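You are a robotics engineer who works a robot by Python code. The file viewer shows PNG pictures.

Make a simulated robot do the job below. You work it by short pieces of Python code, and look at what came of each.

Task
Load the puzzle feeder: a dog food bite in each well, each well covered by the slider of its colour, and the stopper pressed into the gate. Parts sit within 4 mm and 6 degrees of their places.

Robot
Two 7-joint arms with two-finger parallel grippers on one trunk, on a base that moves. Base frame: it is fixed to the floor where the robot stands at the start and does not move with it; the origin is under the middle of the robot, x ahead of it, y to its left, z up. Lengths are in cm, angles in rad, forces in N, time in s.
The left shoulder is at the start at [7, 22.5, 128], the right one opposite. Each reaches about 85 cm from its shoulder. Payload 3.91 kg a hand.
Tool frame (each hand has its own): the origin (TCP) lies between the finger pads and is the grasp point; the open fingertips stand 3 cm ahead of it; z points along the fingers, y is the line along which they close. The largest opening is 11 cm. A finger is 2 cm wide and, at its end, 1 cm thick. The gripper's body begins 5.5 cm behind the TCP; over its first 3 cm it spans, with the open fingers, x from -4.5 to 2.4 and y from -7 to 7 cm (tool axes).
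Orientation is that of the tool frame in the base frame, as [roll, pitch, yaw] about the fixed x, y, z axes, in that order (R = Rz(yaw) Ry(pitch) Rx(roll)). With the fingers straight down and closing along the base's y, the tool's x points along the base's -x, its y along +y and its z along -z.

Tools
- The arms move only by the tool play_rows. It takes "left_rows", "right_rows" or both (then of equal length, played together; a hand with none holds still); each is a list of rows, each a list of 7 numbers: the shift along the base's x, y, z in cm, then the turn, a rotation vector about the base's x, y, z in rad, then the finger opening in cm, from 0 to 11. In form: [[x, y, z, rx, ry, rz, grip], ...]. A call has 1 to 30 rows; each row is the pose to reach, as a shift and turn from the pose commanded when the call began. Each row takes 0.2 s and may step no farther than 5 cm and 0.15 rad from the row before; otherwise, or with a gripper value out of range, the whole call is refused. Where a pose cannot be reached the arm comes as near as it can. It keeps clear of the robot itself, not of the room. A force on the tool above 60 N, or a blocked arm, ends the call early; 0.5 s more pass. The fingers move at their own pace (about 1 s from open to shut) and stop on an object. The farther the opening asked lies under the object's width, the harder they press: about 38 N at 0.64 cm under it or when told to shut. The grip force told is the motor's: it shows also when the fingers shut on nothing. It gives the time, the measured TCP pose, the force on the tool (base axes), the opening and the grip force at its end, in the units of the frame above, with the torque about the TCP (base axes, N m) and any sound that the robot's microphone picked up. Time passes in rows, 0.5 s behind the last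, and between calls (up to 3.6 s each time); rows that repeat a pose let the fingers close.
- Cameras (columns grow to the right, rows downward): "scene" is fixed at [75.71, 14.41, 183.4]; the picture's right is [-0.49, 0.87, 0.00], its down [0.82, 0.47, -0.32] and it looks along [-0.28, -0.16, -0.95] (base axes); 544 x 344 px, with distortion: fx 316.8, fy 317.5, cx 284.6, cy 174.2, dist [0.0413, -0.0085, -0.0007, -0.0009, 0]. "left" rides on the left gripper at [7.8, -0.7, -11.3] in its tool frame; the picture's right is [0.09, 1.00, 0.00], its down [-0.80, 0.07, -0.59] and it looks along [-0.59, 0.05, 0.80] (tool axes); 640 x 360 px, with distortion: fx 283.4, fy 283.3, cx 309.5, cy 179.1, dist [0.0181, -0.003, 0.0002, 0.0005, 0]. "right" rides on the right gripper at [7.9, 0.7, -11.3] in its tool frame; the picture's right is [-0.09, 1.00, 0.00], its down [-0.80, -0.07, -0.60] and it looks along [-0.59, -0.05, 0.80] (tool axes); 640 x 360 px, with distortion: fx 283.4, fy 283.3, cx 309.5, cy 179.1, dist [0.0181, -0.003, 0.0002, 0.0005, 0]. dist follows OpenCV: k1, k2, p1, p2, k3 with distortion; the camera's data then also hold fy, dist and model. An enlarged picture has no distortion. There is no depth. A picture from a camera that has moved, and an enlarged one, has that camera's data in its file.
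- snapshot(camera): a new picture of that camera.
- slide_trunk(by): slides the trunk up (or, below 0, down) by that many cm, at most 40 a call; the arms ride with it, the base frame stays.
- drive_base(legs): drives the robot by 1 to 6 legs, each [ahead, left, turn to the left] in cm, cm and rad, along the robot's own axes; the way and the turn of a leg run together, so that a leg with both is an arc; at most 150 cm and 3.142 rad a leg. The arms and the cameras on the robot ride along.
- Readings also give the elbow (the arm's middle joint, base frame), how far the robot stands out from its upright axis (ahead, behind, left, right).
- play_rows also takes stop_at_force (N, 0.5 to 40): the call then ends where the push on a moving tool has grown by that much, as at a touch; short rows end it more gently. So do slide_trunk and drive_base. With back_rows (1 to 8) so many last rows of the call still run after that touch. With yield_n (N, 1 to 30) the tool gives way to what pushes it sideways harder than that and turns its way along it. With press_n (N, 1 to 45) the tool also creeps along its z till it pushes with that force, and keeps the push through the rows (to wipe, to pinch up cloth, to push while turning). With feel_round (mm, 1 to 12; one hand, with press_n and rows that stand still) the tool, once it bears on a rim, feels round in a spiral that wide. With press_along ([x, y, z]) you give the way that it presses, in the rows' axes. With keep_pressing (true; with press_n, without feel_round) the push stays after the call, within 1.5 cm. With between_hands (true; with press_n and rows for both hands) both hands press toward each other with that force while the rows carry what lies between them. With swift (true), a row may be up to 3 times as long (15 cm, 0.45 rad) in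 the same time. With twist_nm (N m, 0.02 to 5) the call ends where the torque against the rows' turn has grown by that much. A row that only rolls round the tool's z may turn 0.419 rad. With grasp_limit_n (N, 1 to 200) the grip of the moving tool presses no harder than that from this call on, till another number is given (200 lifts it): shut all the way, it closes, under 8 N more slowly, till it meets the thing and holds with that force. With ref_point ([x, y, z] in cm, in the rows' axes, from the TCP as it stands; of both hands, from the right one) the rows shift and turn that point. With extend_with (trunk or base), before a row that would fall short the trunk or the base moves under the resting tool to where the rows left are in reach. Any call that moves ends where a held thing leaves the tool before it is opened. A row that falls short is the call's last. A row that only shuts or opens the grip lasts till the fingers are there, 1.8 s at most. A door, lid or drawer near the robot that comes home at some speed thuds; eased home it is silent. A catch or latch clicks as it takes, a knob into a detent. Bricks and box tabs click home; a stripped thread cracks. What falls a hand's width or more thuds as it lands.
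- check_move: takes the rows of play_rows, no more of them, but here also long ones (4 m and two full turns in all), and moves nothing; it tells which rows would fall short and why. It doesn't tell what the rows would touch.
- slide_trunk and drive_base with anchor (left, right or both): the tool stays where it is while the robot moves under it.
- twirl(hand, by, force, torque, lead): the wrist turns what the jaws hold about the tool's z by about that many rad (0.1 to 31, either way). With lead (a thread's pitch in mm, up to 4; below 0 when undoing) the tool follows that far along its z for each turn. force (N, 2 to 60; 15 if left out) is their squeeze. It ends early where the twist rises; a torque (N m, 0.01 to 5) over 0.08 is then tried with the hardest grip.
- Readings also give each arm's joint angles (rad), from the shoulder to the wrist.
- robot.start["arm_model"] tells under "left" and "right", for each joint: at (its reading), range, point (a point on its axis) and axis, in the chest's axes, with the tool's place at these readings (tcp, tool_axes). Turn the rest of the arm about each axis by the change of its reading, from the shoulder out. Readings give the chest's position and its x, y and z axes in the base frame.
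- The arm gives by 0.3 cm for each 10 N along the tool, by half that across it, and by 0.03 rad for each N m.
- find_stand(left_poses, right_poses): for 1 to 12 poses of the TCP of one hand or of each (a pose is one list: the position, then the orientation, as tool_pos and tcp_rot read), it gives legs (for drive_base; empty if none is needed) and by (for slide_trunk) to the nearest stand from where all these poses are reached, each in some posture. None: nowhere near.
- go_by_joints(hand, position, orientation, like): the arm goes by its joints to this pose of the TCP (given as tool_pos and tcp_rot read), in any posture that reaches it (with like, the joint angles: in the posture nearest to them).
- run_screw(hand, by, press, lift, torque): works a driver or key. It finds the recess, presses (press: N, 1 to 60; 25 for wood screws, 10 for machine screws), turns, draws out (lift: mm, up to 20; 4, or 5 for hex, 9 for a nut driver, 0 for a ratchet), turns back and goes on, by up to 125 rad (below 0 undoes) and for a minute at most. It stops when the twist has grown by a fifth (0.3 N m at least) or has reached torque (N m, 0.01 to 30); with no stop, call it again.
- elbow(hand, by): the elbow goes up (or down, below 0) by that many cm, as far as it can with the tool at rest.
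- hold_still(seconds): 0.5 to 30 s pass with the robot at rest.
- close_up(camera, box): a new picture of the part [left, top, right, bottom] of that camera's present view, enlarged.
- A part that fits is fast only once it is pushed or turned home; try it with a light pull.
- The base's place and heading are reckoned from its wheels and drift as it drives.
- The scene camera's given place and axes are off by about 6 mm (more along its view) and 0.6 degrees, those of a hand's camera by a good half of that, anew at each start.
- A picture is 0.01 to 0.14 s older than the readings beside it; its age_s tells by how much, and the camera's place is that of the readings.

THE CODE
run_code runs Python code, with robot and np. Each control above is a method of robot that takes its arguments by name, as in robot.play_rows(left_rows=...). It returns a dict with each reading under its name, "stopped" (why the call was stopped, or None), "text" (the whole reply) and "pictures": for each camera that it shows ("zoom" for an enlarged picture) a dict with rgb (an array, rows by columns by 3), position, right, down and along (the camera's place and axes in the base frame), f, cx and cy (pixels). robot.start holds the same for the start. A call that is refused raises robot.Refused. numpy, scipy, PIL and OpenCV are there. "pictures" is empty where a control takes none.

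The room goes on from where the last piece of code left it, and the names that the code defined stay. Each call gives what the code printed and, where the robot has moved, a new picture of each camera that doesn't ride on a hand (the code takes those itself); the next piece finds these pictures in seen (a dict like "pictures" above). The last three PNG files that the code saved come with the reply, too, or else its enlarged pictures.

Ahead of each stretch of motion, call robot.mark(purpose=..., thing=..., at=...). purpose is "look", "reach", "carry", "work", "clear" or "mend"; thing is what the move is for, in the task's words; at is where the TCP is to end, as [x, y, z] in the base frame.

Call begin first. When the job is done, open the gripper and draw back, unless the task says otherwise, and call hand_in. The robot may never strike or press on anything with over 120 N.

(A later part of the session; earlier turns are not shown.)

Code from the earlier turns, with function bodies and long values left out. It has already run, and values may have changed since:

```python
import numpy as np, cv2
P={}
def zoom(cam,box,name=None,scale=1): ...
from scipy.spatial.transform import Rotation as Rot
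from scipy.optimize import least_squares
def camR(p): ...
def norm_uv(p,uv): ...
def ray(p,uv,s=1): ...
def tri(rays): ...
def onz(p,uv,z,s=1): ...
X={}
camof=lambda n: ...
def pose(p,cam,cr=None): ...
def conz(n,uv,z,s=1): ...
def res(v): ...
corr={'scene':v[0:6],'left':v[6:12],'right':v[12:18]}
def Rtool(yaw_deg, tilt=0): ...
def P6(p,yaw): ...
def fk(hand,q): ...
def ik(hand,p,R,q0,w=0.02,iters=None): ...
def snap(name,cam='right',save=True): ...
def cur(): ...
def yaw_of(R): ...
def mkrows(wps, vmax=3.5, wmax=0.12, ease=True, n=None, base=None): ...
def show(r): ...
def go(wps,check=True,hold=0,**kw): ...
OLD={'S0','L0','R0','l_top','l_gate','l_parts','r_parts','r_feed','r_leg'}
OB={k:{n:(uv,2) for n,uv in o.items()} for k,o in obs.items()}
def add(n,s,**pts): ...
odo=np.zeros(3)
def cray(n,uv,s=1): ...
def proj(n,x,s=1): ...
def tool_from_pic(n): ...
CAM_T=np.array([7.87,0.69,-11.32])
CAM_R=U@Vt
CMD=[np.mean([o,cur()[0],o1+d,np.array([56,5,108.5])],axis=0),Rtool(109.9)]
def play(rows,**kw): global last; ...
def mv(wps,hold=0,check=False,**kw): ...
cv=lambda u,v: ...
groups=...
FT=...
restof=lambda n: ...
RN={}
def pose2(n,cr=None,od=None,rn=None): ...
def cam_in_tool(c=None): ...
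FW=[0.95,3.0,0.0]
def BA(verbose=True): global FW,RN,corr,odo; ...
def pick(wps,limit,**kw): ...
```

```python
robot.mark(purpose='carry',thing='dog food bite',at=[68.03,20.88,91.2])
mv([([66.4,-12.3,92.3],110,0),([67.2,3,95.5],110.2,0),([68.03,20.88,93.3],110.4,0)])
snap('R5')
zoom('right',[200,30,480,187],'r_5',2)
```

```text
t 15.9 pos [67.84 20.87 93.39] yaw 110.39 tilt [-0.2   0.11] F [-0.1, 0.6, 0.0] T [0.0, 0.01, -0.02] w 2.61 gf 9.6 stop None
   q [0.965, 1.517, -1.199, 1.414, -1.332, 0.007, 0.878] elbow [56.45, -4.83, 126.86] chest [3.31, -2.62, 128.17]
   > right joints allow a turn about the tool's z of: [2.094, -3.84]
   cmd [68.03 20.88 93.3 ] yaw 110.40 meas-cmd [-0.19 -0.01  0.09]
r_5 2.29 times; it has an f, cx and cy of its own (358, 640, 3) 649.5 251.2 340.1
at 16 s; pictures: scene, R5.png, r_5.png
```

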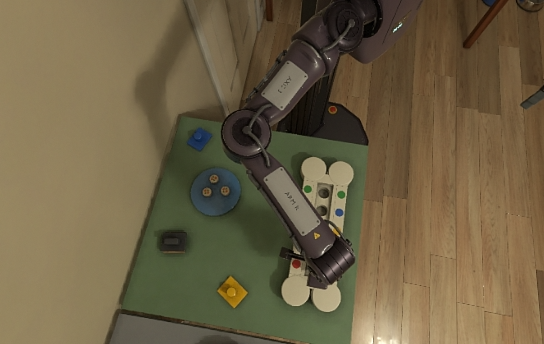

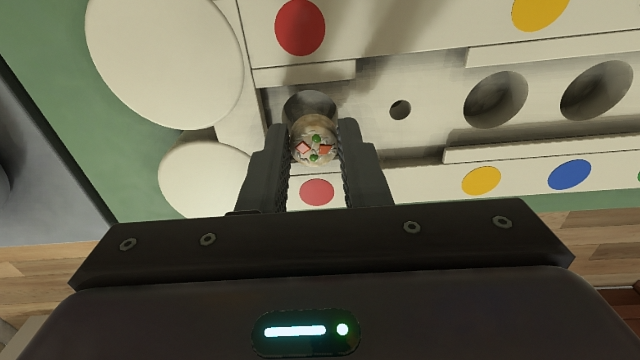

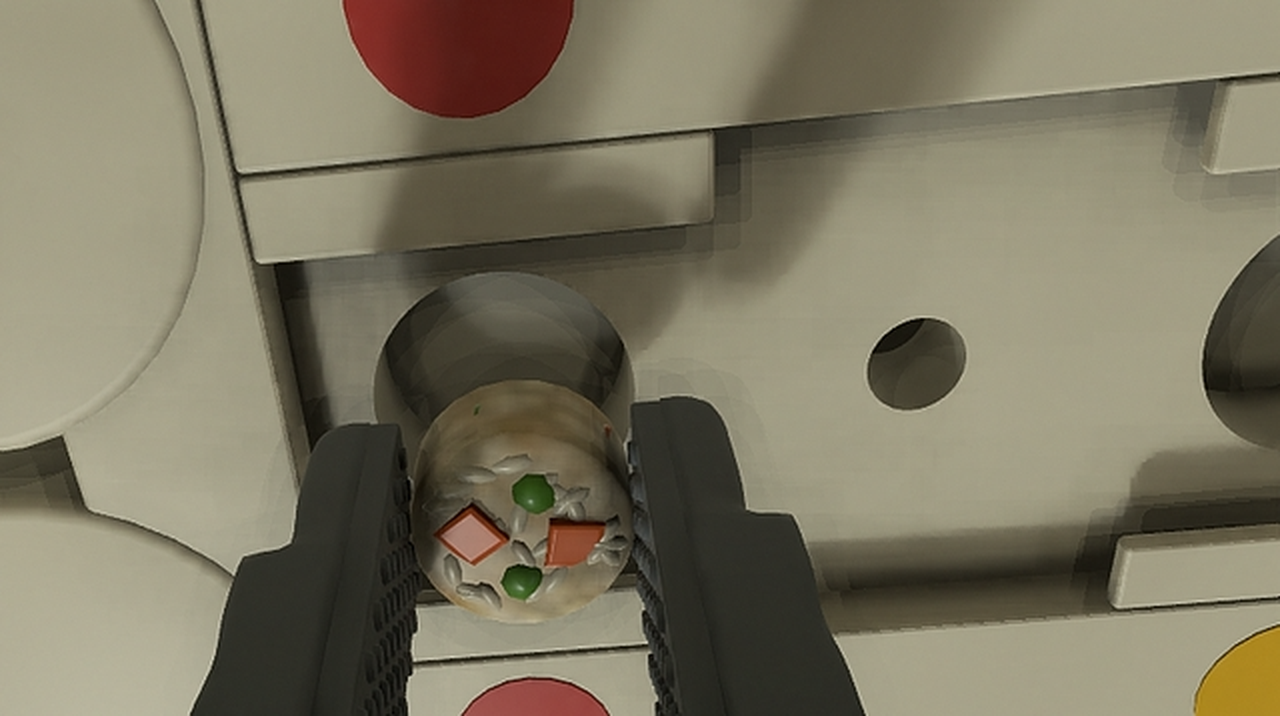

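```python
def conz(n,uv,z,s=1):
    o,d=cray(n,uv,s); return o+d*(z-o[2])/d[2]
def conzs(n,uvs,z):
    o,R=pose2(n); m=norm_uv(P[n],uvs); d=np.c_[m,np.ones(len(m))]@R.T
    return o+d*((z-o[2])/d[:,2:3])
from scipy.ndimage import map_coordinates, gaussian_filter
def circ(n,c,r,dr=0.45,chan=None,verbose=False):
    # fit a circle of radius about r on the plane z=c[2] by the strongest colour edge along radial lines
    im=P[n]['rgb'].astype(float); c=np.array(c,float)
    for it in range(2):
        an=np.linspace(0,2*np.pi,72,endpoint=False); rs=np.linspace(r-dr,r+dr,61)
        pts=c+np.stack([np.outer(np.cos(an),rs),np.outer(np.sin(an),rs),np.zeros((72,61))],-1)
        uv=proj(n,pts.reshape(-1,3)).reshape(72,61,2)
        ok=((uv[...,0]>1)&(uv[...,0]<im.shape[1]-2)&(uv[...,1]>1)&(uv[...,1]<im.shape[0]-2)).all(1)
        if ok.sum()<30: return None
        val=np.stack([map_coordinates(im[...,k],[uv[...,1],uv[...,0]],order=1) for k in range(3)],-1)
        g=np.linalg.norm(np.gradient(gaussian_filter(val,(0,1.5,0)),axis=1),axis=2)
        j=g[:,2:-2].argmax(1)+2; rr=[]
        for a in range(72):
            w=g[a,max(0,j[a]-4):j[a]+5]; w=np.maximum(w-0.5*w.max(),0); rr.append((w*rs[max(0,j[a]-4):j[a]+5]).sum()/(w.sum()+1e-9))
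        E=(c[:2]+np.c_[np.cos(an),np.sin(an)]*np.array(rr)[:,None])[ok]
        s=least_squares(lambda v:np.linalg.norm(E-v[:2],axis=1)-v[2],[c[0],c[1],r],loss='cauchy',f_scale=0.02)
        c[:2]=s.x[:2]; inl=(np.abs(s.fun)<0.04).sum(); rfit=s.x[2]; r=rfit; dr=min(dr,0.25)
    return c,rfit,inl
DOTS=['gL','bL','yL','rL','gR','bR','yR','rR']
def marks(n,store=False,minin=45):
    out={}
    for k in DOTS+['hole','wr','wy','wb','wg']:
        r0=1.2 if k in DOTS else (0.62 if k=='hole' else 1.8)
        f=circ(n,X[k],r0,dr=0.45 if k!='hole' else 0.35)
        if f is None or f[2]<minin or abs(f[1]-r0)>0.12: continue
        out[k]=f; print(' ',k,f[0][:2],'d',(f[0]-X[k])[:2],'r %.3f'%f[1],f[2])
        if store: OB[k][n]=(tuple(proj(n,f[0])[0]),1)
    return out
marks('R5',minin=30)
for k,uv in dict(g4=(713,131),g1=(1222,80)).items(): print(k,conz('r_5',uv,89.05,2)-X[k])
print('end wall',conz('r_5',(257,263),89.05,2))
print(tool_from_pic('R5')[0])
```

```text
yL [59.245 12.02 ] d [-0.122 -0.089] r 1.274 36
  rL [69.791 15.983] d [-0.086 -0.047] r 1.246 55
  bR [50.306 19.866] d [-0.155 -0.044] r 1.259 68
  yR [55.603 21.818] d [-0.146 -0.104] r 1.260 69
  rR [66.155 25.735] d [-0.057 -0.036] r 1.256 67
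  hole [62.7   18.897] d [-0.107 -0.062] r 0.654 72
  wr [67.963 20.859] d [-0.065 -0.018] r 1.798 42
  wy [57.418 16.938] d [-0.142 -0.035] r 1.802 72
  wb [52.11  14.966] d [-0.159 -0.057] r 1.808 68
g4 [-0.048 -0.097  0.009]
g1 [ 0.03  -0.056  0.014]
end wall [71.427 19.442 89.05 ]
[67.738 20.85  93.397]
at 16 s; pictures: none, as the robot has not moved
```

```python
RESTS=[]
marks('R5',store=True,minin=50)
r=mv([([68.15,20.86,91.15],110.4,0)],vmax=1.0,stop_at_force=4)
if r['stopped'] is None:
    robot.mark(purpose='clear',thing='dog food bite',at=[68.15,20.86,91.15])
    play([[0,0,0,0,0,0,3.25]]*2)
snap('R6',save=False)
zoom('right',[200,30,480,187],'r_6',2)
```

```text
rL [69.791 15.983] d [-0.086 -0.047] r 1.246 55
  bR [50.306 19.866] d [-0.155 -0.044] r 1.259 68
  yR [55.603 21.818] d [-0.146 -0.104] r 1.260 69
  rR [66.155 25.735] d [-0.057 -0.036] r 1.256 67
  hole [62.7   18.897] d [-0.107 -0.062] r 0.654 72
  wy [57.418 16.938] d [-0.142 -0.035] r 1.802 72
  wb [52.11  14.966] d [-0.159 -0.057] r 1.808 68
t 17.2 pos [68.   20.84 91.09] yaw 110.39 tilt [-0.2   0.11] F [-0.2, 0.5, 0.3] T [0.02, -0.02, -0.01] w 2.61 gf 9.7 stop None
   q [0.929, 1.491, -1.222, 1.379, -1.272, 0.009, 0.867] elbow [56.41, -4.01, 126.07] chest [3.32, -2.63, 128.17]
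   > right joints allow a turn about the tool's z of: [2.094, -3.84]
   cmd [68.15 20.86 91.15] yaw 110.40 meas-cmd [-0.15 -0.02 -0.06]
t 18.1 pos [67.95 20.84 91.07] yaw 110.39 tilt [-0.25  0.09] F [-0.6, 0.1, 0.4] T [0.0, -0.01, -0.02] w 3.28 gf 0.0 stop None
   q [0.929, 1.489, -1.222, 1.379, -1.274, 0.01, 0.867] elbow [56.34, -4.35, 125.99] chest [3.31, -2.64, 128.17]
   > right joints allow a turn about the tool's z of: [2.094, -3.84]
   cmd [68.15 20.86 91.15] yaw 110.40 meas-cmd [-0.2  -0.02 -0.08]
r_6 2.29 times; it has an f, cx and cy of its own (358, 640, 3) 649.5 251.2 340.1
at 18 s; pictures: scene, r_6.png
```

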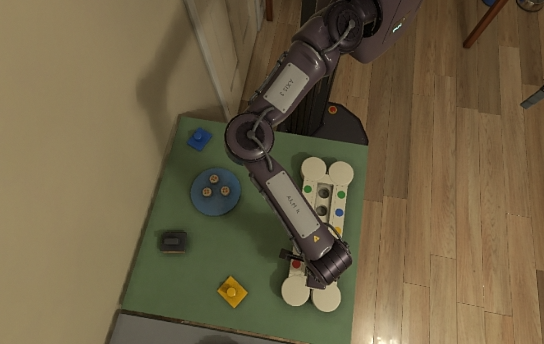

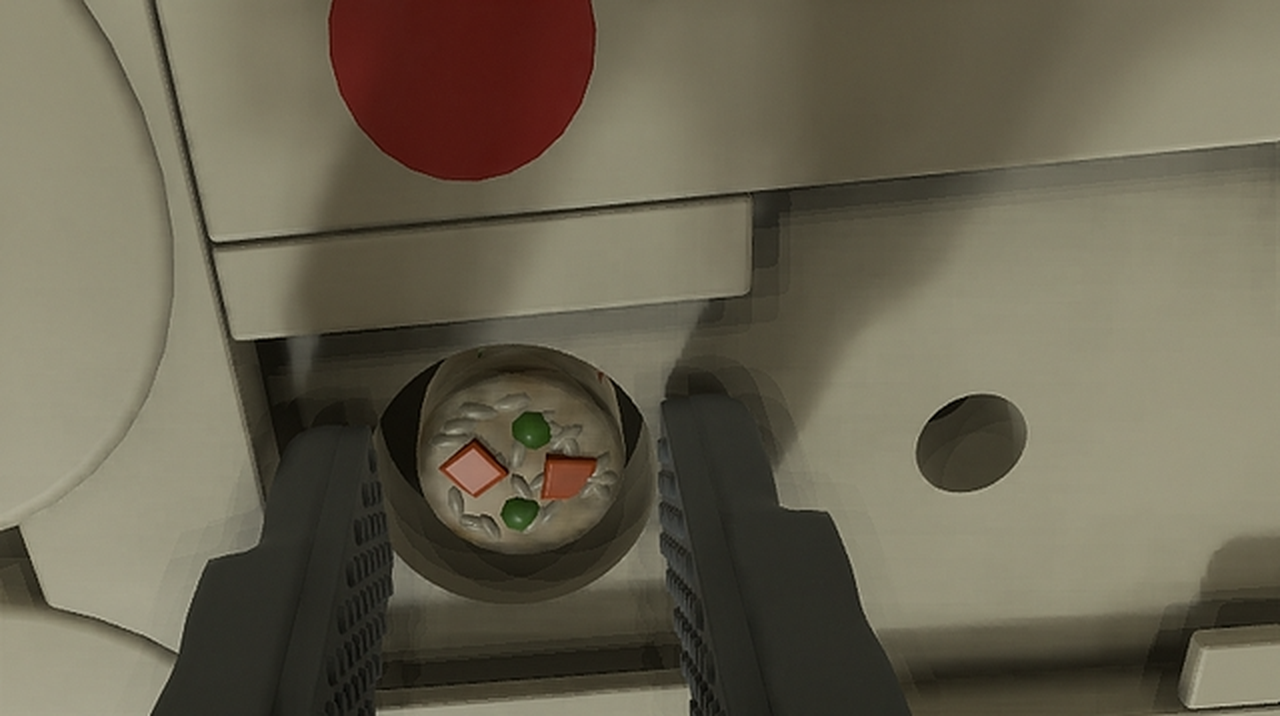

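```python
_=marks('R6',store=True,minin=55)
robot.mark(purpose='reach',thing='dog food bite',at=[61.7,-14.22,89.3])
def fetch(b,y=110,z=89.3,op=4.0,g0=3.25):
    p=CMD[0]; b=np.array(b,float); d=b-p[:2]; d/=np.linalg.norm(d)
    wps=[([p[0],p[1],p[2]+1.6],yaw_of(CMD[1]),g0),(list(p[:2]+2.5*d)+[94.6],y,op),(list(b-3*d)+[94.2],y,op),(list(b)+[91.6],y,op)]
    rows=mkrows(wps,base=(CMD[0],CMD[1]),ease=True)
    # slower straight end
    e=np.array(rows[-1]); 
    rows=rows[:-1]+[list(e),list(e+[0,0,-1.0,0,0,0,0]),list(e+[0,0,-1.8,0,0,0,0]),list(e+[0,0,z-91.6,0,0,0,0])]
    c=robot.check_move(right_rows=rows)['text']
    if not c.startswith('every row is in reach'): print('check:',c); return None
    print(np.array(rows)[:,:3]+p)
    return rows+[rows[-1],rows[-1][:6]+[0.0]]
rows=fetch([61.7,-14.22])
```

```text
rL [69.796 16.039] d [-0.081  0.008] r 1.236 63
  bR [50.45  19.871] d [-0.011 -0.039] r 1.255 67
  hole [62.761 18.928] d [-0.047 -0.03 ] r 0.649 72
  wy [57.508 16.974] d [-0.052  0.002] r 1.793 72
[[ 68.15   20.858  92.805]
 [ 67.853  19.243  94.386]
 [ 67.417  16.873  94.599]
 [ 66.912  14.127  94.595]
 [ 66.329  10.956  94.585]
 [ 65.689   7.474  94.565]
 [ 65.019   3.83   94.534]
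 [ 64.349   0.19   94.489]
 [ 63.712  -3.279  94.431]
 [ 63.133  -6.428  94.36 ]
 [ 62.633  -9.147  94.28 ]
 [ 62.225 -11.366  94.192]
 [ 61.92  -13.024  92.989]
 [ 61.7   -14.22   91.6  ]
 [ 61.7   -14.22   90.6  ]
 [ 61.7   -14.22   89.8  ]
 [ 61.7   -14.22   89.3  ]]
at 18 s; pictures: scene
```

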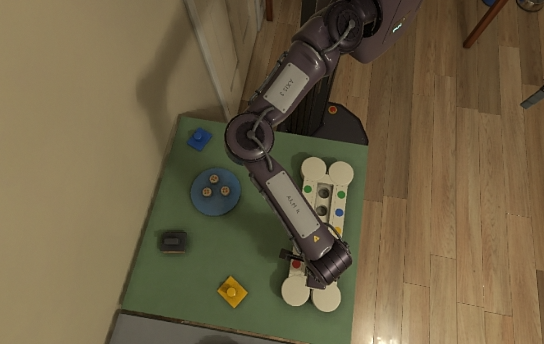

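```python
play(rows,grasp_limit_n=8)
snap('R7',save=False)
zoom('right',[230,80,400,176],'r_7',1)
```

```text
t 23.8 pos [ 61.63 -14.24  89.39] yaw 110.27 tilt [0.19 0.25] F [0.4, -0.3, 0.1] T [0.01, -0.01, 0.02] w 2.67 gf 5.4 stop None
   q [0.981, 2.337, -2.005, 1.866, -0.628, 0.164, 0.501] elbow [45.06, -22.95, 138.17] chest [3.39, -2.79, 127.87]
   > right joints allow a turn about the tool's z of: [2.793, -4.014]
   cmd [ 61.7  -14.22  89.3 ] yaw 110.00 meas-cmd [-0.07 -0.02  0.09]
r_7 3.74 times; it has an f, cx and cy of its own (358, 640, 3) 1060.2 299.6 369.9
at 24 s; pictures: scene, r_7.png
```

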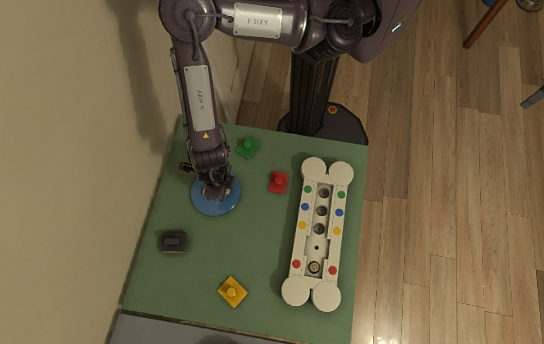

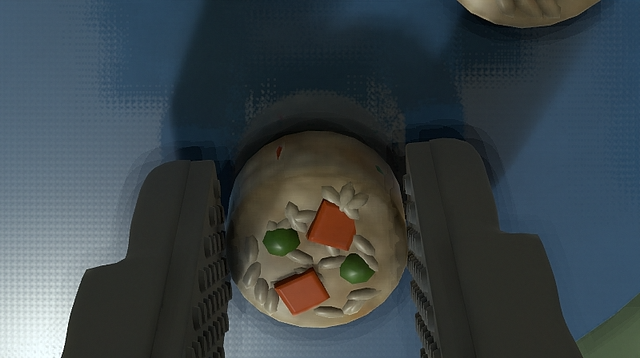

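```python
def carry_bite(w,z=91.2):
    p=CMD[0]; b=np.array(w,float); d=b-p[:2]; d/=np.linalg.norm(d)
    wps=[([p[0],p[1],p[2]+1.9],110,0),(list(p[:2]+3*d)+[94.2],110.1,0),(list(b-3*d)+[94.9],110.4,0),(list(b)+[93.2],110.4,0)]
    rows=mkrows(wps,base=(CMD[0],CMD[1]),ease=True); e=np.array(rows[-1])
    rows+=[list(e+[0,0,dz,0,0,0,0]) for dz in (-0.8,-1.5,z-93.2)]
    c=robot.check_move(right_rows=rows)['text']
    if not c.startswith('every row is in reach'): print('check:',c); return None
    robot.mark(purpose='carry',thing='dog food bite',at=[float(b[0]),float(b[1]),z])
    return play(rows)
carry_bite([57.62,16.97])
snap('R8',save=False)
zoom('right',[170,30,450,187],'r_8',2)
_=marks('R8',store=True,minin=55)
print(tool_from_pic('R8')[0])
```

```text
t 27.4 pos [57.63 17.04 91.15] yaw 110.62 tilt [-0.18  0.05] F [-0.3, 0.3, -1.0] T [0.0, -0.01, 0.0] w 2.67 gf 5.7 stop None
   q [0.916, 1.696, -1.34, 1.894, -1.145, -0.059, 1.176] elbow [55.52, -9.25, 129.52] chest [3.41, -2.65, 128.19]
   > right joints allow a turn about the tool's z of: [1.745, -4.189]
   cmd [57.62 16.97 91.2 ] yaw 110.40 meas-cmd [ 0.01  0.07 -0.05]
r_8 2.29 times; it has an f, cx and cy of its own (358, 640, 3) 649.1 319.0 340.1
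  yL [59.315 12.06 ] d [-0.052 -0.049] r 1.249 64
  rL [69.813 15.987] d [-0.064 -0.043] r 1.251 72
  hole [62.747 18.888] d [-0.061 -0.071] r 0.655 72
  wr [67.985 20.843] d [-0.043 -0.033] r 1.790 72
  wb [52.216 14.977] d [-0.053 -0.047] r 1.803 72
  wg [46.934 13.008] d [-0.072 -0.068] r 1.806 72
[57.496 16.888 91.19 ]
at 27 s; pictures: scene, r_8.png
```

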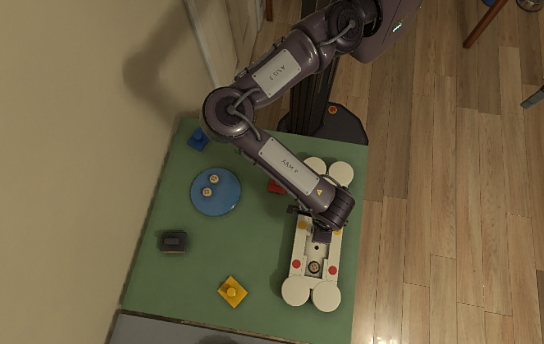

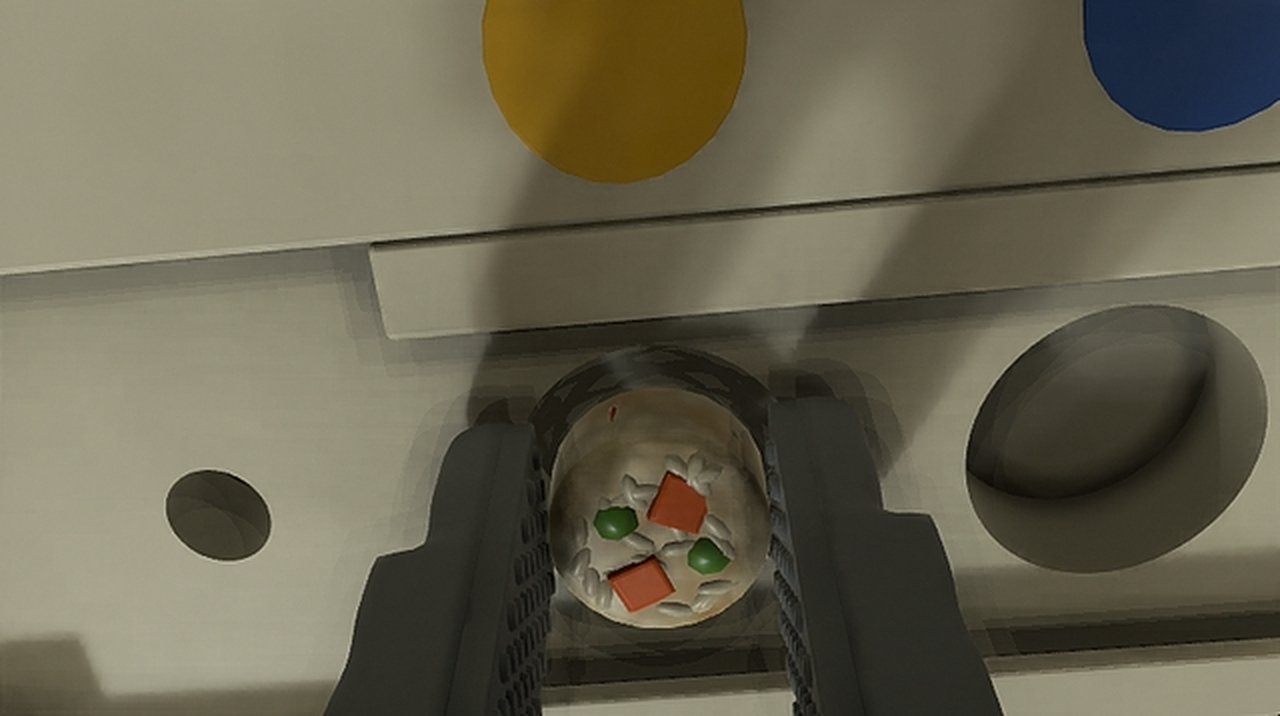

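```python
import io,contextlib
def quiet(f,*a,**k):
    with contextlib.redirect_stdout(io.StringIO()): return f(*a,**k)
robot.mark(purpose='clear',thing='dog food bite',at=list(map(float,CMD[0])))
play([[0,0,0,0,0,0,3.4]]*2)
zoom('right',[170,30,450,187],'r_9',1)
robot.mark(purpose='reach',thing='dog food bite',at=[64.97,-18.75,89.3])
rows=quiet(fetch,[64.97,-18.75],g0=3.4)
play(rows,grasp_limit_n=8)
zoom('right',[230,80,400,176],'r_10',1)
```

```text
t 28.4 pos [57.51 17.01 91.14] yaw 110.67 tilt [-0.09 -0.03] F [0.7, -0.5, -0.2] T [0.0, 0.02, -0.03] w 3.41 gf 0.1 stop None
   q [0.916, 1.695, -1.34, 1.894, -1.145, -0.058, 1.176] elbow [55.52, -9.25, 129.52] chest [3.4, -2.67, 128.19]
   > right joints allow a turn about the tool's z of: [1.745, -4.189]
   cmd [57.62 16.97 91.2 ] yaw 110.40 meas-cmd [-0.11  0.04 -0.06]
r_9 2.29 times; it has an f, cx and cy of its own (358, 640, 3) 649.1 319.0 340.1
t 33.9 pos [ 64.89 -18.71  89.39] yaw 110.16 tilt [-0.03 -0.01] F [0.2, -0.4, 2.0] T [0.02, -0.05, 0.01] w 2.57 gf 6.1 stop None
   q [0.983, 2.313, -2.051, 1.693, -0.606, 0.284, 0.414] elbow [45.29, -22.37, 137.76] chest [3.36, -2.72, 127.74]
   > right joints allow a turn about the tool's z of: [2.967, -4.014]
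   cmd [ 64.97 -18.75  89.3 ] yaw 110.00 meas-cmd [-0.08  0.04  0.09]
r_10 3.74 times; it has an f, cx and cy of its own (358, 640, 3) 1060.2 299.6 369.9
at 34 s; pictures: scene, r_9.png, r_10.png
```

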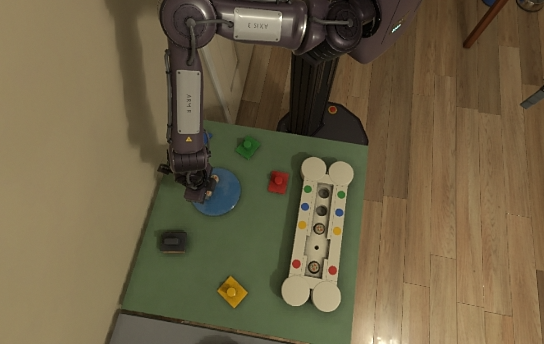

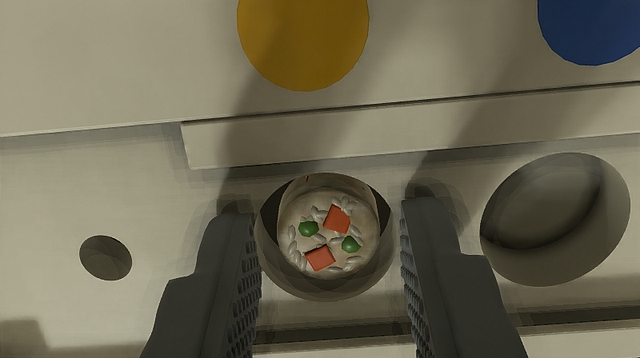

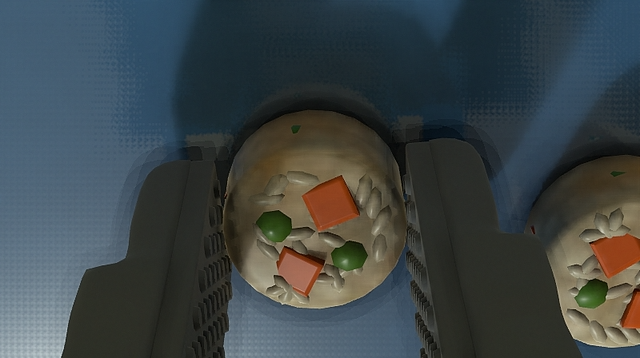

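```python
TH=np.radians(20.4); Uv=np.array([np.cos(TH),np.sin(TH)]); Vv=np.array([-np.sin(TH),np.cos(TH)])
carry_bite(np.array([52.32,15.02])+0.25*Vv)
snap('R11',save=False)
zoom('right',[170,30,450,187],'r_11',1)
_=marks('R11',store=True,minin=55)
print(tool_from_pic('R11')[0])
```

```text
t 37.9 pos [52.12 15.23 91.25] yaw 110.73 tilt [-0.1  -0.16] F [-1.5, -0.9, -0.3] T [-0.02, 0.0, 0.0] w 2.57 gf 5.8 stop None
   q [0.874, 1.751, -1.337, 2.101, -1.119, -0.122, 1.318] elbow [54.99, -10.34, 130.7] chest [3.28, -2.67, 127.97]
   > right joints allow a turn about the tool's z of: [1.571, -4.363]
   cmd [52.233 15.254 91.2  ] yaw 110.40 meas-cmd [-0.113 -0.024  0.05 ]
r_11 2.29 times; it has an f, cx and cy of its own (358, 640, 3) 649.1 319.0 340.1
  bL [54.056 10.175] d [-0.049  0.026] r 1.250 55
  yL [59.332 12.132] d [-0.035  0.024] r 1.257 72
  rR [66.218 25.83 ] d [0.006 0.059] r 1.258 70
  hole [62.773 18.987] d [-0.034  0.029] r 0.653 72
  wy [57.509 17.034] d [-0.051  0.062] r 1.800 72
  wg [46.939 13.112] d [-0.068  0.036] r 1.809 72
[52.042 15.243 91.327]
at 38 s; pictures: scene, r_11.png
```

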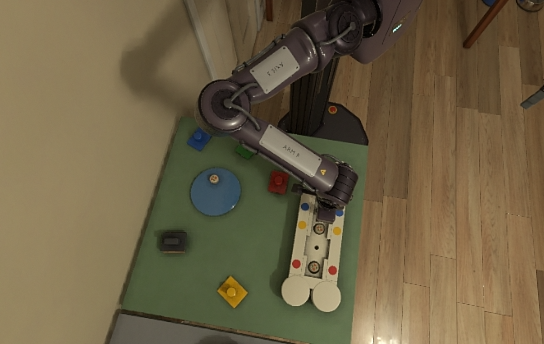

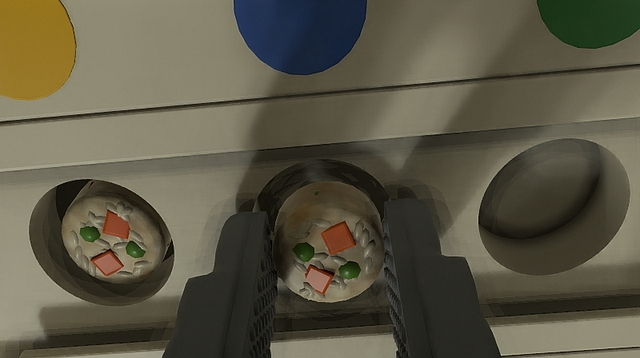

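```python
robot.mark(purpose='clear',thing='dog food bite',at=list(map(float,CMD[0])))
play([[0,0,0,0,0,0,3.4]]*2)
zoom('right',[170,30,450,187],'r_12',1)
print('b3',conz('r_10',(311,241),87.41),X['b3'],tool_from_pic('r_10')[0])
print('b2',conz('r_7',(319,254.5),87.41),X['b2'],tool_from_pic('r_7')[0])
print('b4',conz('r_4',(320,253.5),87.41),X['b4'],tool_from_pic('r_4')[0])
print('b1 pea',conz('r_10',(591,293),87.41),conz('r_3b',(891,339),87.41,2),X['b1'])
```

```text
t 38.7 pos [52.13 15.27 91.26] yaw 110.73 tilt [-0.21 -0.2 ] F [0.8, 0.7, -0.2] T [0.0, 0.0, -0.01] w 3.43 gf 0.1 stop None
   q [0.876, 1.749, -1.335, 2.098, -1.121, -0.119, 1.318] elbow [54.98, -10.58, 130.84] chest [3.26, -2.69, 127.97]
   > right joints allow a turn about the tool's z of: [1.571, -4.363]
   cmd [52.233 15.254 91.2  ] yaw 110.40 meas-cmd [-0.103  0.016  0.06 ]
r_12 2.29 times; it has an f, cx and cy of its own (358, 640, 3) 649.1 319.0 340.1
b3 [ 64.918 -18.68   87.41 ] [ 64.95  -18.738  87.419] [ 64.852 -18.686  89.508]
b2 [ 61.475 -14.161  87.41 ] [ 61.674 -14.215  87.412] [ 61.555 -14.278  89.357]
b4 [ 66.165 -13.049  87.41 ] [ 66.277 -13.097  87.409] [ 66.244 -13.102  89.281]
b1 pea [ 60.664 -18.919  87.41 ] [ 60.697 -18.955  87.41 ] [ 60.266 -19.366  87.422]
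at 39 s; pictures: scene, r_12.png
```

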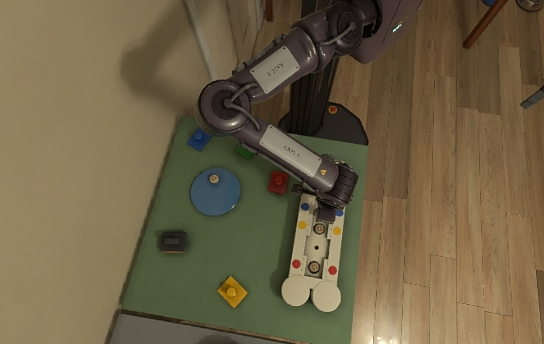

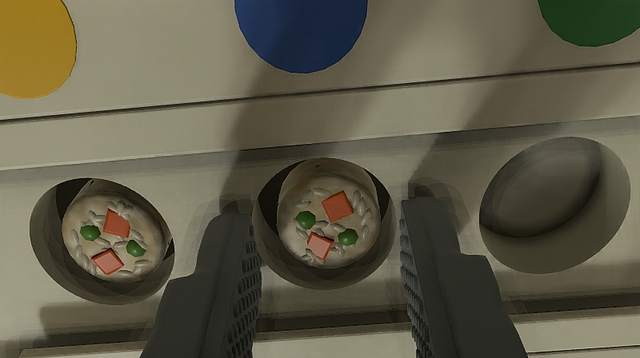

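```python
robot.mark(purpose='reach',thing='dog food bite',at=[60.3,-19.38,89.25])
rows=quiet(fetch,[60.3,-19.38],g0=3.4,z=89.25)
play(rows,grasp_limit_n=8)
snap('R13')
zoom('right',[230,80,400,176],'r_13',1)
print(tool_from_pic('r_13')[0])
```

```text
t 44.1 pos [ 60.13 -19.41  89.27] yaw 110.16 tilt [-0.03 -0.01] F [0.0, -0.3, -0.2] T [0.01, 0.03, -0.02] w 2.6 gf 5.9 stop None
   q [0.864, 2.365, -2.108, 1.852, -0.445, 0.23, 0.466] elbow [44.63, -21.87, 140.35] chest [3.31, -2.83, 127.95]
   > right joints allow a turn about the tool's z of: [2.793, -4.014]
   cmd [ 60.3  -19.38  89.25] yaw 110.00 meas-cmd [-0.17 -0.03  0.02]
r_13 3.74 times; it has an f, cx and cy of its own (358, 640, 3) 1060.2 299.6 369.9
[ 60.068 -19.395  89.357]
at 44 s; pictures: scene, R13.png, r_13.png
```

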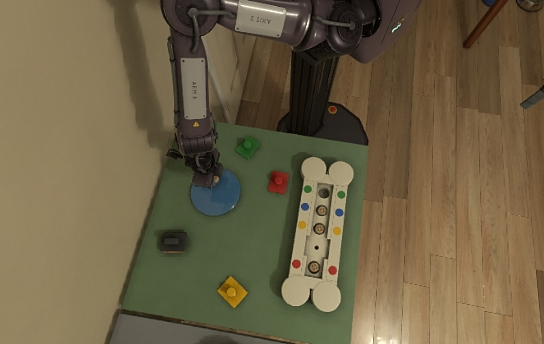

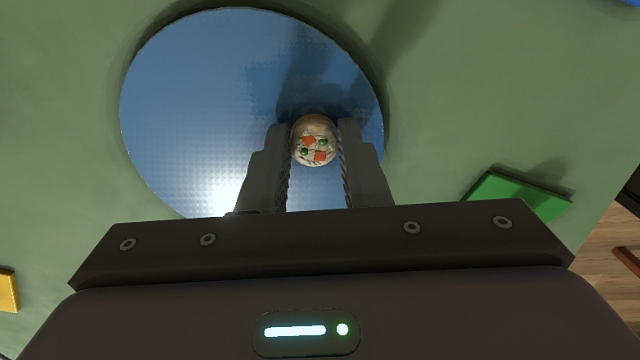

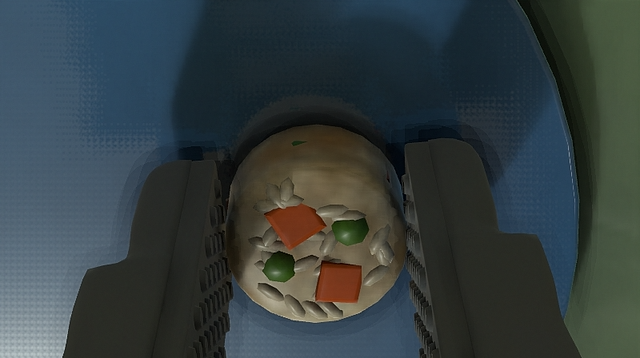

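```python
carry_bite([47.2,13.13])
snap('R14',save=False)
zoom('right',[170,30,450,187],'r_14',1)
_=marks('R14',store=True,minin=55)
print(tool_from_pic('R14')[0])
```

```text
t 47.9 pos [47.08 13.25 91.48] yaw 110.73 tilt [-0.41  0.34] F [0.4, -0.6, -0.6] T [0.0, -0.02, -0.02] w 2.6 gf 6.0 stop None
   q [0.635, 1.806, -1.19, 2.283, -1.023, -0.187, 1.443] elbow [54.85, -10.55, 132.83] chest [3.3, -2.68, 128.11]
   > right joints allow a turn about the tool's z of: [1.571, -4.363]
   cmd [47.2  13.13 91.2 ] yaw 110.40 meas-cmd [-0.12  0.12  0.28]
r_14 2.29 times; it has an f, cx and cy of its own (358, 640, 3) 649.1 319.0 340.1
  gL [48.857  8.297] d [0.01  0.107] r 1.242 59
  bL [54.089 10.256] d [-0.015  0.107] r 1.243 72
  yL [59.307 12.203] d [-0.06   0.094] r 1.248 72
  hole [62.719 19.014] d [-0.089  0.056] r 0.646 71
  wy [57.497 17.067] d [-0.063  0.094] r 1.787 72
  wb [52.275 15.114] d [0.006 0.091] r 1.788 72
[47.097 13.253 91.322]
at 48 s; pictures: scene, r_14.png
```

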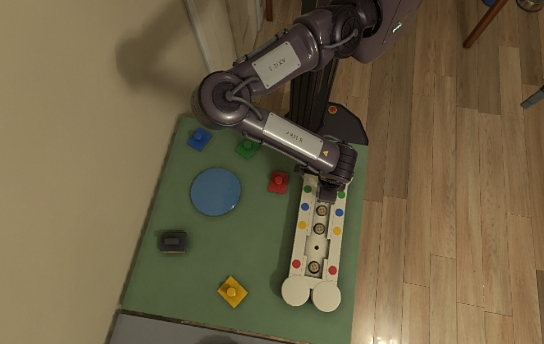

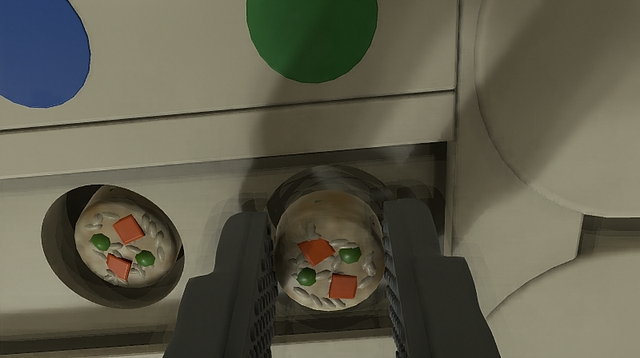

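```python
robot.mark(purpose='clear',thing='dog food bite',at=list(map(float,CMD[0])))
play([[0,0,0,0,0,0,3.25]]*2)
zoom('right',[170,30,450,187],'r_15',1)
robot.mark(purpose='reach',thing='green slider',at=[45.07,-16.39,89.15])
p=CMD[0]
mv([([p[0],p[1],92.9],110.4,3.25),([47.1,10.5,94.2],114,3.8),([45.5,-12.5,93.6],168,4.5),([45.15,-16.39,92.2],174.7,4.5)])
snap('R16')
zoom('right',[210,40,430,190],'r_16',2)
```

```text
t 48.8 pos [47.07 13.39 91.49] yaw 110.61 tilt [-0.1  -0.16] F [0.2, 0.3, -0.1] T [0.02, 0.02, 0.01] w 3.21 gf 0.0 stop None
   q [0.637, 1.796, -1.182, 2.278, -1.042, -0.188, 1.452] elbow [54.92, -10.28, 132.44] chest [3.27, -2.7, 128.11]
   > right joints allow a turn about the tool's z of: [1.571, -4.363]
   cmd [47.2  13.13 91.2 ] yaw 110.40 meas-cmd [-0.13  0.26  0.29]
r_15 2.29 times; it has an f, cx and cy of its own (358, 640, 3) 649.1 319.0 340.1
t 52.6 pos [ 45.12 -16.34  92.21] yaw 174.96 tilt [-0.29 -0.01] F [0.0, -0.3, -0.3] T [0.03, 0.0, -0.03] w 4.44 gf 0.1 stop None
   q [0.393, 2.419, -2.183, 2.367, 0.037, -0.026, -0.588] elbow [44.79, -15.17, 147.52] chest [3.19, -2.73, 127.99]
   > right joints allow a turn about the tool's z of: [3.665, -2.618]
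   cmd [ 45.15 -16.39  92.2 ] yaw 174.70 meas-cmd [-0.03  0.05  0.01]
r_16 2.40 times; it has an f, cx and cy of its own (358, 640, 3) 679.3 295.0 332.2
at 53 s; pictures: scene, r_15.png, R16.png, r_16.png
```

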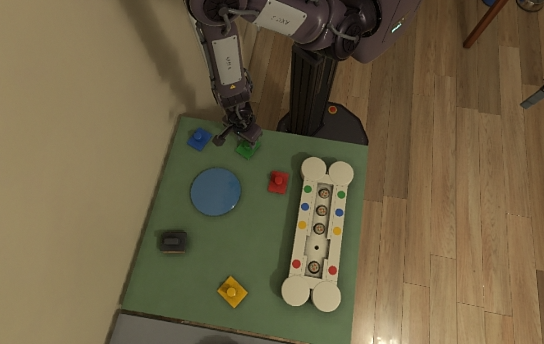

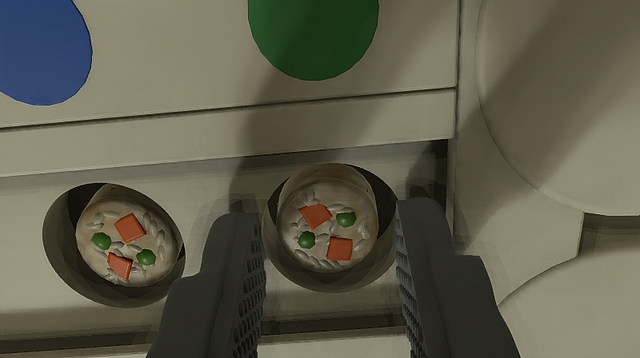

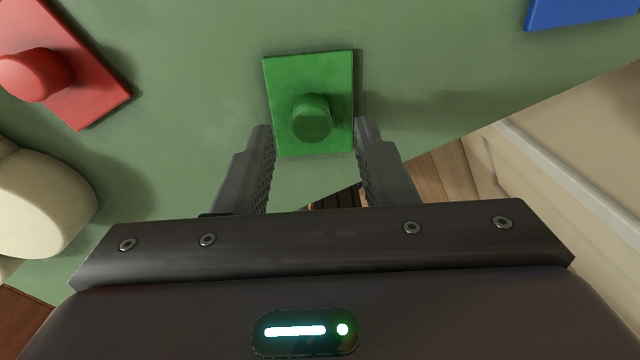

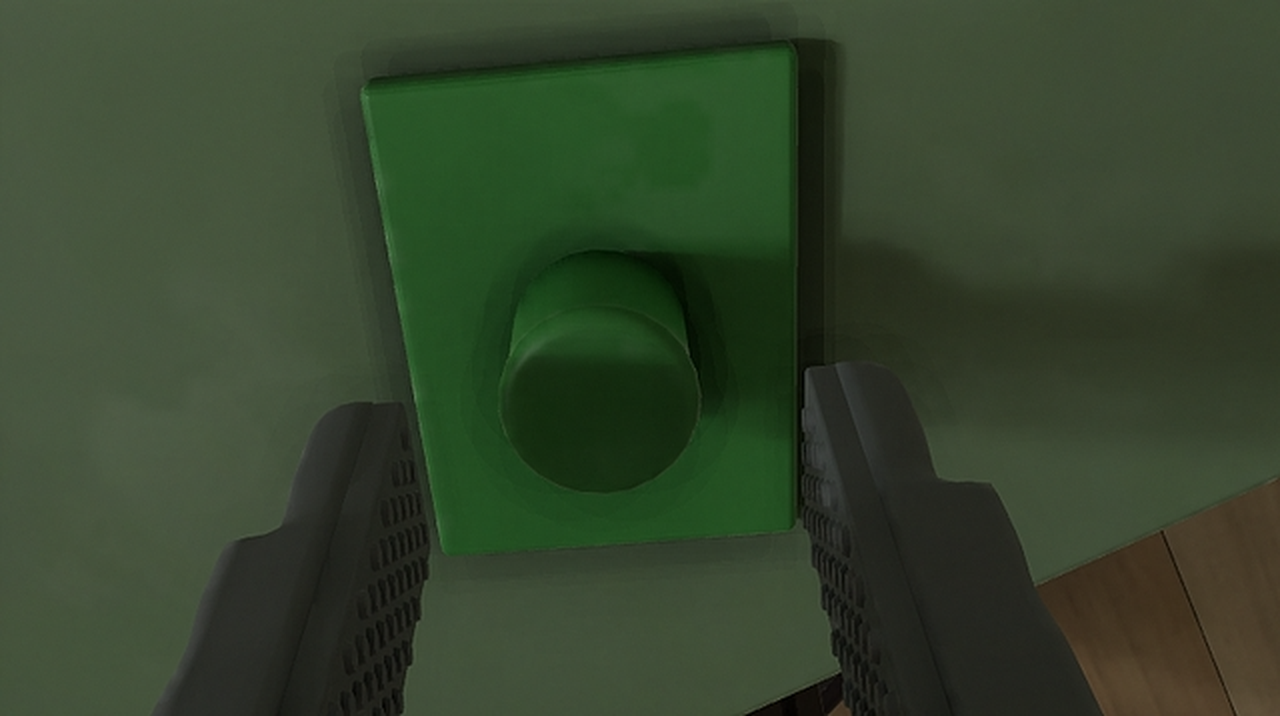

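```python
def rectfit(pts):
    pts=np.array(pts)[:,:2]; c=pts.mean(0)
    e=[pts[(i+1)%4]-pts[i] for i in range(4)]
    L=[np.linalg.norm(x) for x in e]; ang=[np.degrees(np.arctan2(x[1],x[0])) for x in e]
    return c,np.round(L,3),np.round(ang,2)
pts=[conz('r_16',uv,85.57,2) for uv in [(361,90),(798,45),(797,529),(442,556)]]
print(np.array(pts)); print(rectfit(pts))
o,Rt=tool_from_pic('r_16'); print(o,yaw_of(Rot.from_matrix(Rt)),np.degrees(Rt[:2,2]))
print('knob',conz('r_16',(600,405),87.8,2),np.linalg.norm(conz('r_16',(500,400),87.7,2)-conz('r_16',(700,396),87.7,2)))
add('r_16',2,grC=(361,90),grD=(798,45),grA=(797,529),grB=(442,556))
add('R16',1,redB=(77,131.5),redA=(133,93),blA=(526,30))
zoom('right',[0,40,180,142],'r_16r',2)
zoom('right',[500,0,640,60],'r_16b',2)
```

```text
[[ 48.666 -14.082  85.57 ]
 [ 48.221 -19.519  85.57 ]
 [ 41.31  -18.897  85.57 ]
 [ 41.796 -13.417  85.57 ]]
(array([ 44.998, -16.479]), array([5.456, 6.939, 5.502, 6.903]), array([-94.68, 174.86,  84.94,  -5.53]))
[ 44.93  -16.569  92.273] 175.00981716283965 [-0.406 -0.105]
knob [ 44.958 -16.464  87.8  ] 2.5360389129433925
r_16r 3.53 times; it has an f, cx and cy of its own (358, 640, 3) 999.6 1084.4 487.5
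r_16b 4.72 times; it has an f, cx and cy of its own (358, 640, 3) 1337.4 -886.6 864.1
at 53 s; pictures: r_16r.png, r_16b.png
```

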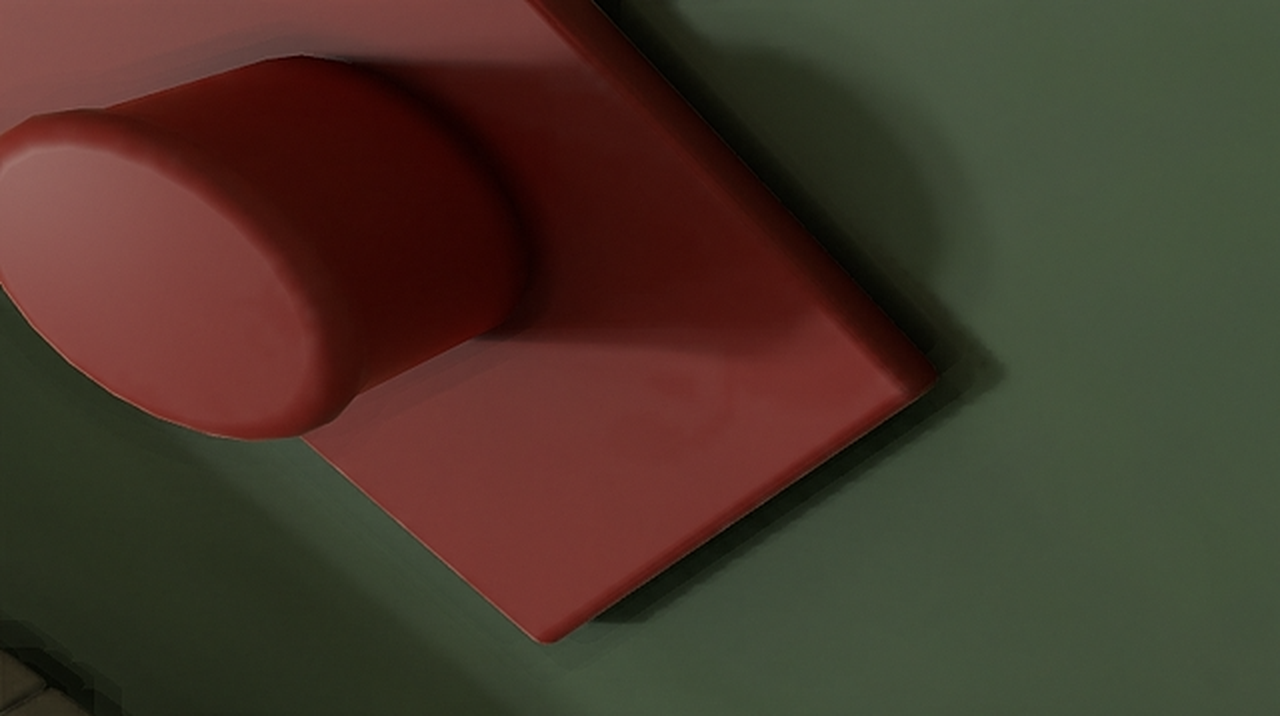

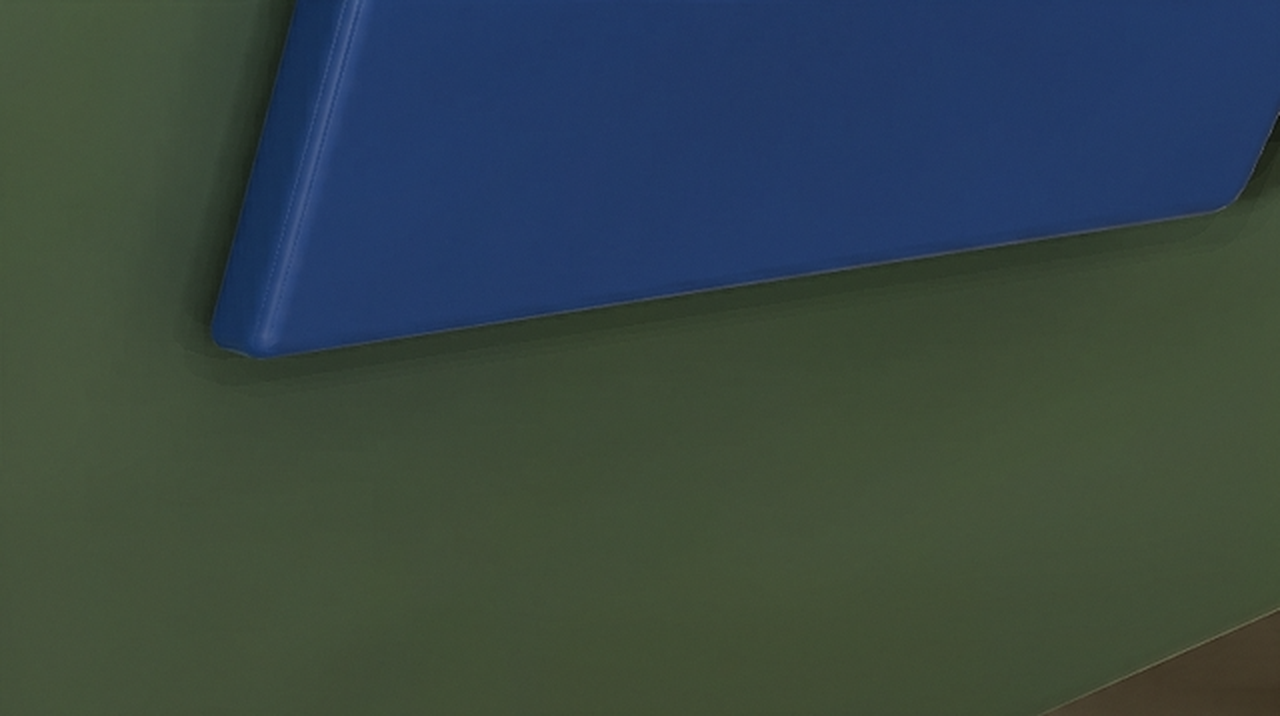

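```python
for k in ['redB','redA','blA']: OB[k].pop('R16')
add('r_16r',2,redB=(548,645),redA=(905,400)); add('r_16b',2,blB=(262,357),blA=(1236,208))
pick([([45.2,-16.33,89.15],174.6,3.8)],20,vmax=1.2)
snap('R17')
zoom('right',[210,50,430,215],'r_17',2)
```

```text
t 55.1 pos [ 45.06 -16.18  89.29] yaw 175.07 tilt [-0.29 -0.07] F [0.5, 0.5, -0.3] T [0.0, -0.02, -0.01] w 2.42 gf 17.6 stop None
   q [0.382, 2.26, -2.206, 2.307, 0.122, -0.094, -0.545] elbow [47.97, -14.31, 144.13] chest [3.21, -2.73, 127.96]
   > right joints allow a turn about the tool's z of: [3.665, -2.618]
   cmd [ 45.2  -16.33  89.15] yaw 174.60 meas-cmd [-0.14  0.15  0.14]
r_17 2.18 times; it has an f, cx and cy of its own (358, 640, 3) 616.9 297.4 280.1
at 55 s; pictures: scene, R17.png, r_17.png
```

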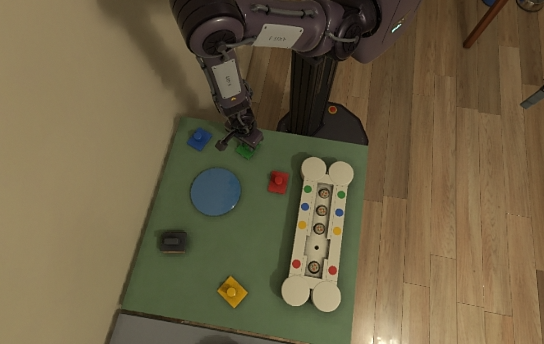

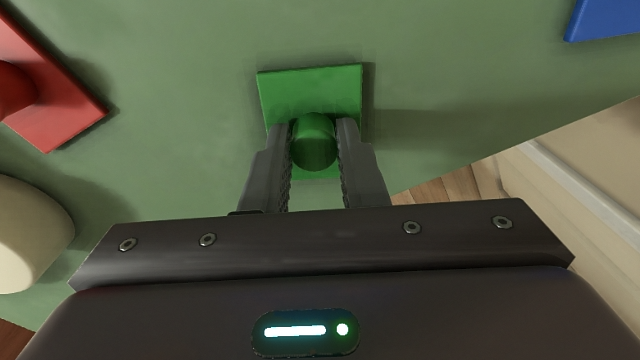

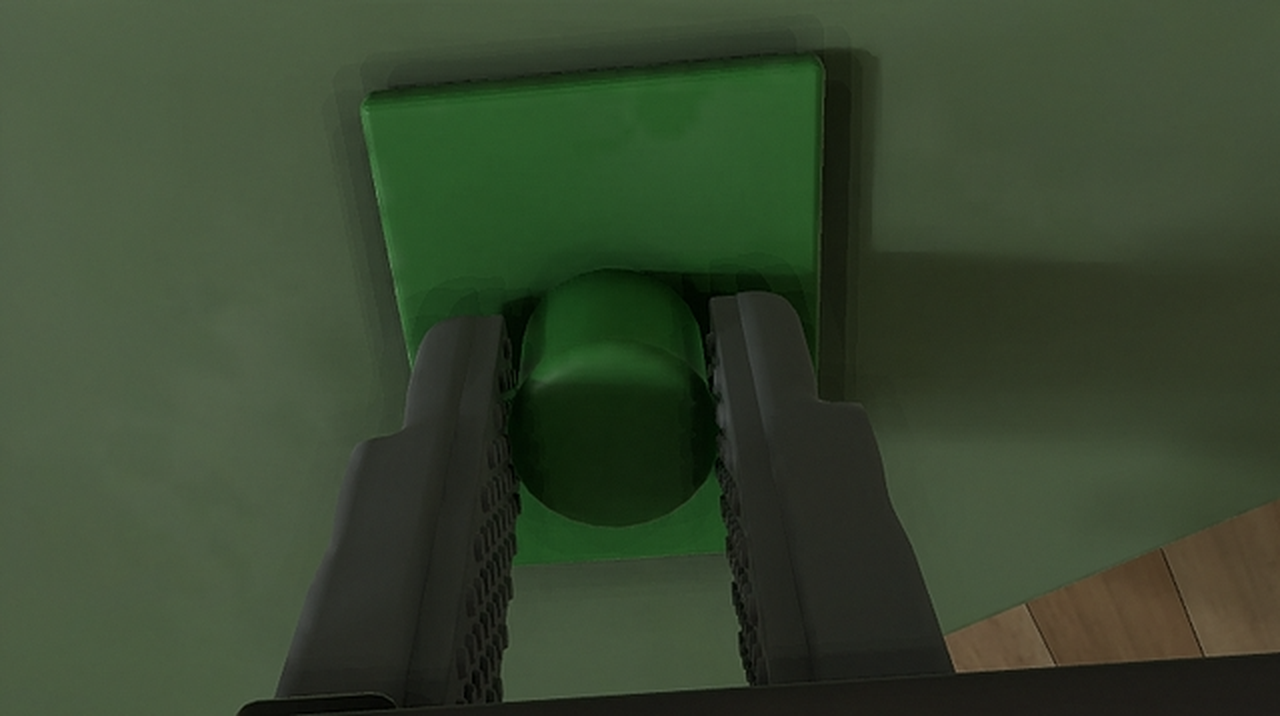

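```python
robot.mark(purpose='carry',thing='green slider',at=[62.8,18.96,92.2])
p=CMD[0]
mv([([p[0],p[1],91.2],174.6,0),([46.8,-13.2,94.3],168,0),([61.2,15.8,95.2],113,0),([62.9,18.96,93.8],110.3,0)],hold=1)
snap('R18')
zoom('right',[210,50,430,215],'r_18',2)
_=marks('R18',store=True,minin=55)
print(tool_from_pic('R18')[0])
```

```text
t 59.9 pos [62.79 19.01 94.  ] yaw 110.27 tilt [-0.02  0.12] F [0.4, -0.1, 0.1] T [0.0, -0.03, 0.04] w 2.42 gf 17.4 stop None
   q [-0.089, 1.815, -0.401, 1.74, -1.042, 0.161, 1.161] elbow [55.61, -5.79, 134.56] chest [3.35, -2.76, 128.09]
   > right joints allow a turn about the tool's z of: [1.92, -4.712]
   cmd [62.9  18.96 93.8 ] yaw 110.30 meas-cmd [-0.11  0.05  0.2 ]
r_18 2.18 times; it has an f, cx and cy of its own (358, 640, 3) 616.9 297.4 280.1
  rL [69.854 15.961] d [-0.023 -0.069] r 1.257 72
  gR [44.967 17.831] d [-0.235 -0.127] r 1.270 69
  bR [50.272 19.829] d [-0.19  -0.081] r 1.263 70
  yR [55.579 21.808] d [-0.17  -0.114] r 1.266 55
  wr [68.006 20.867] d [-0.021 -0.009] r 1.807 72
  wy [57.427 16.894] d [-0.133 -0.078] r 1.809 68
  wb [52.119 14.912] d [-0.151 -0.111] r 1.811 72
  wg [46.813 12.918] d [-0.193 -0.157] r 1.814 71
[62.678 18.864 94.053]
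at 60 s; pictures: scene, R18.png, r_18.png
```

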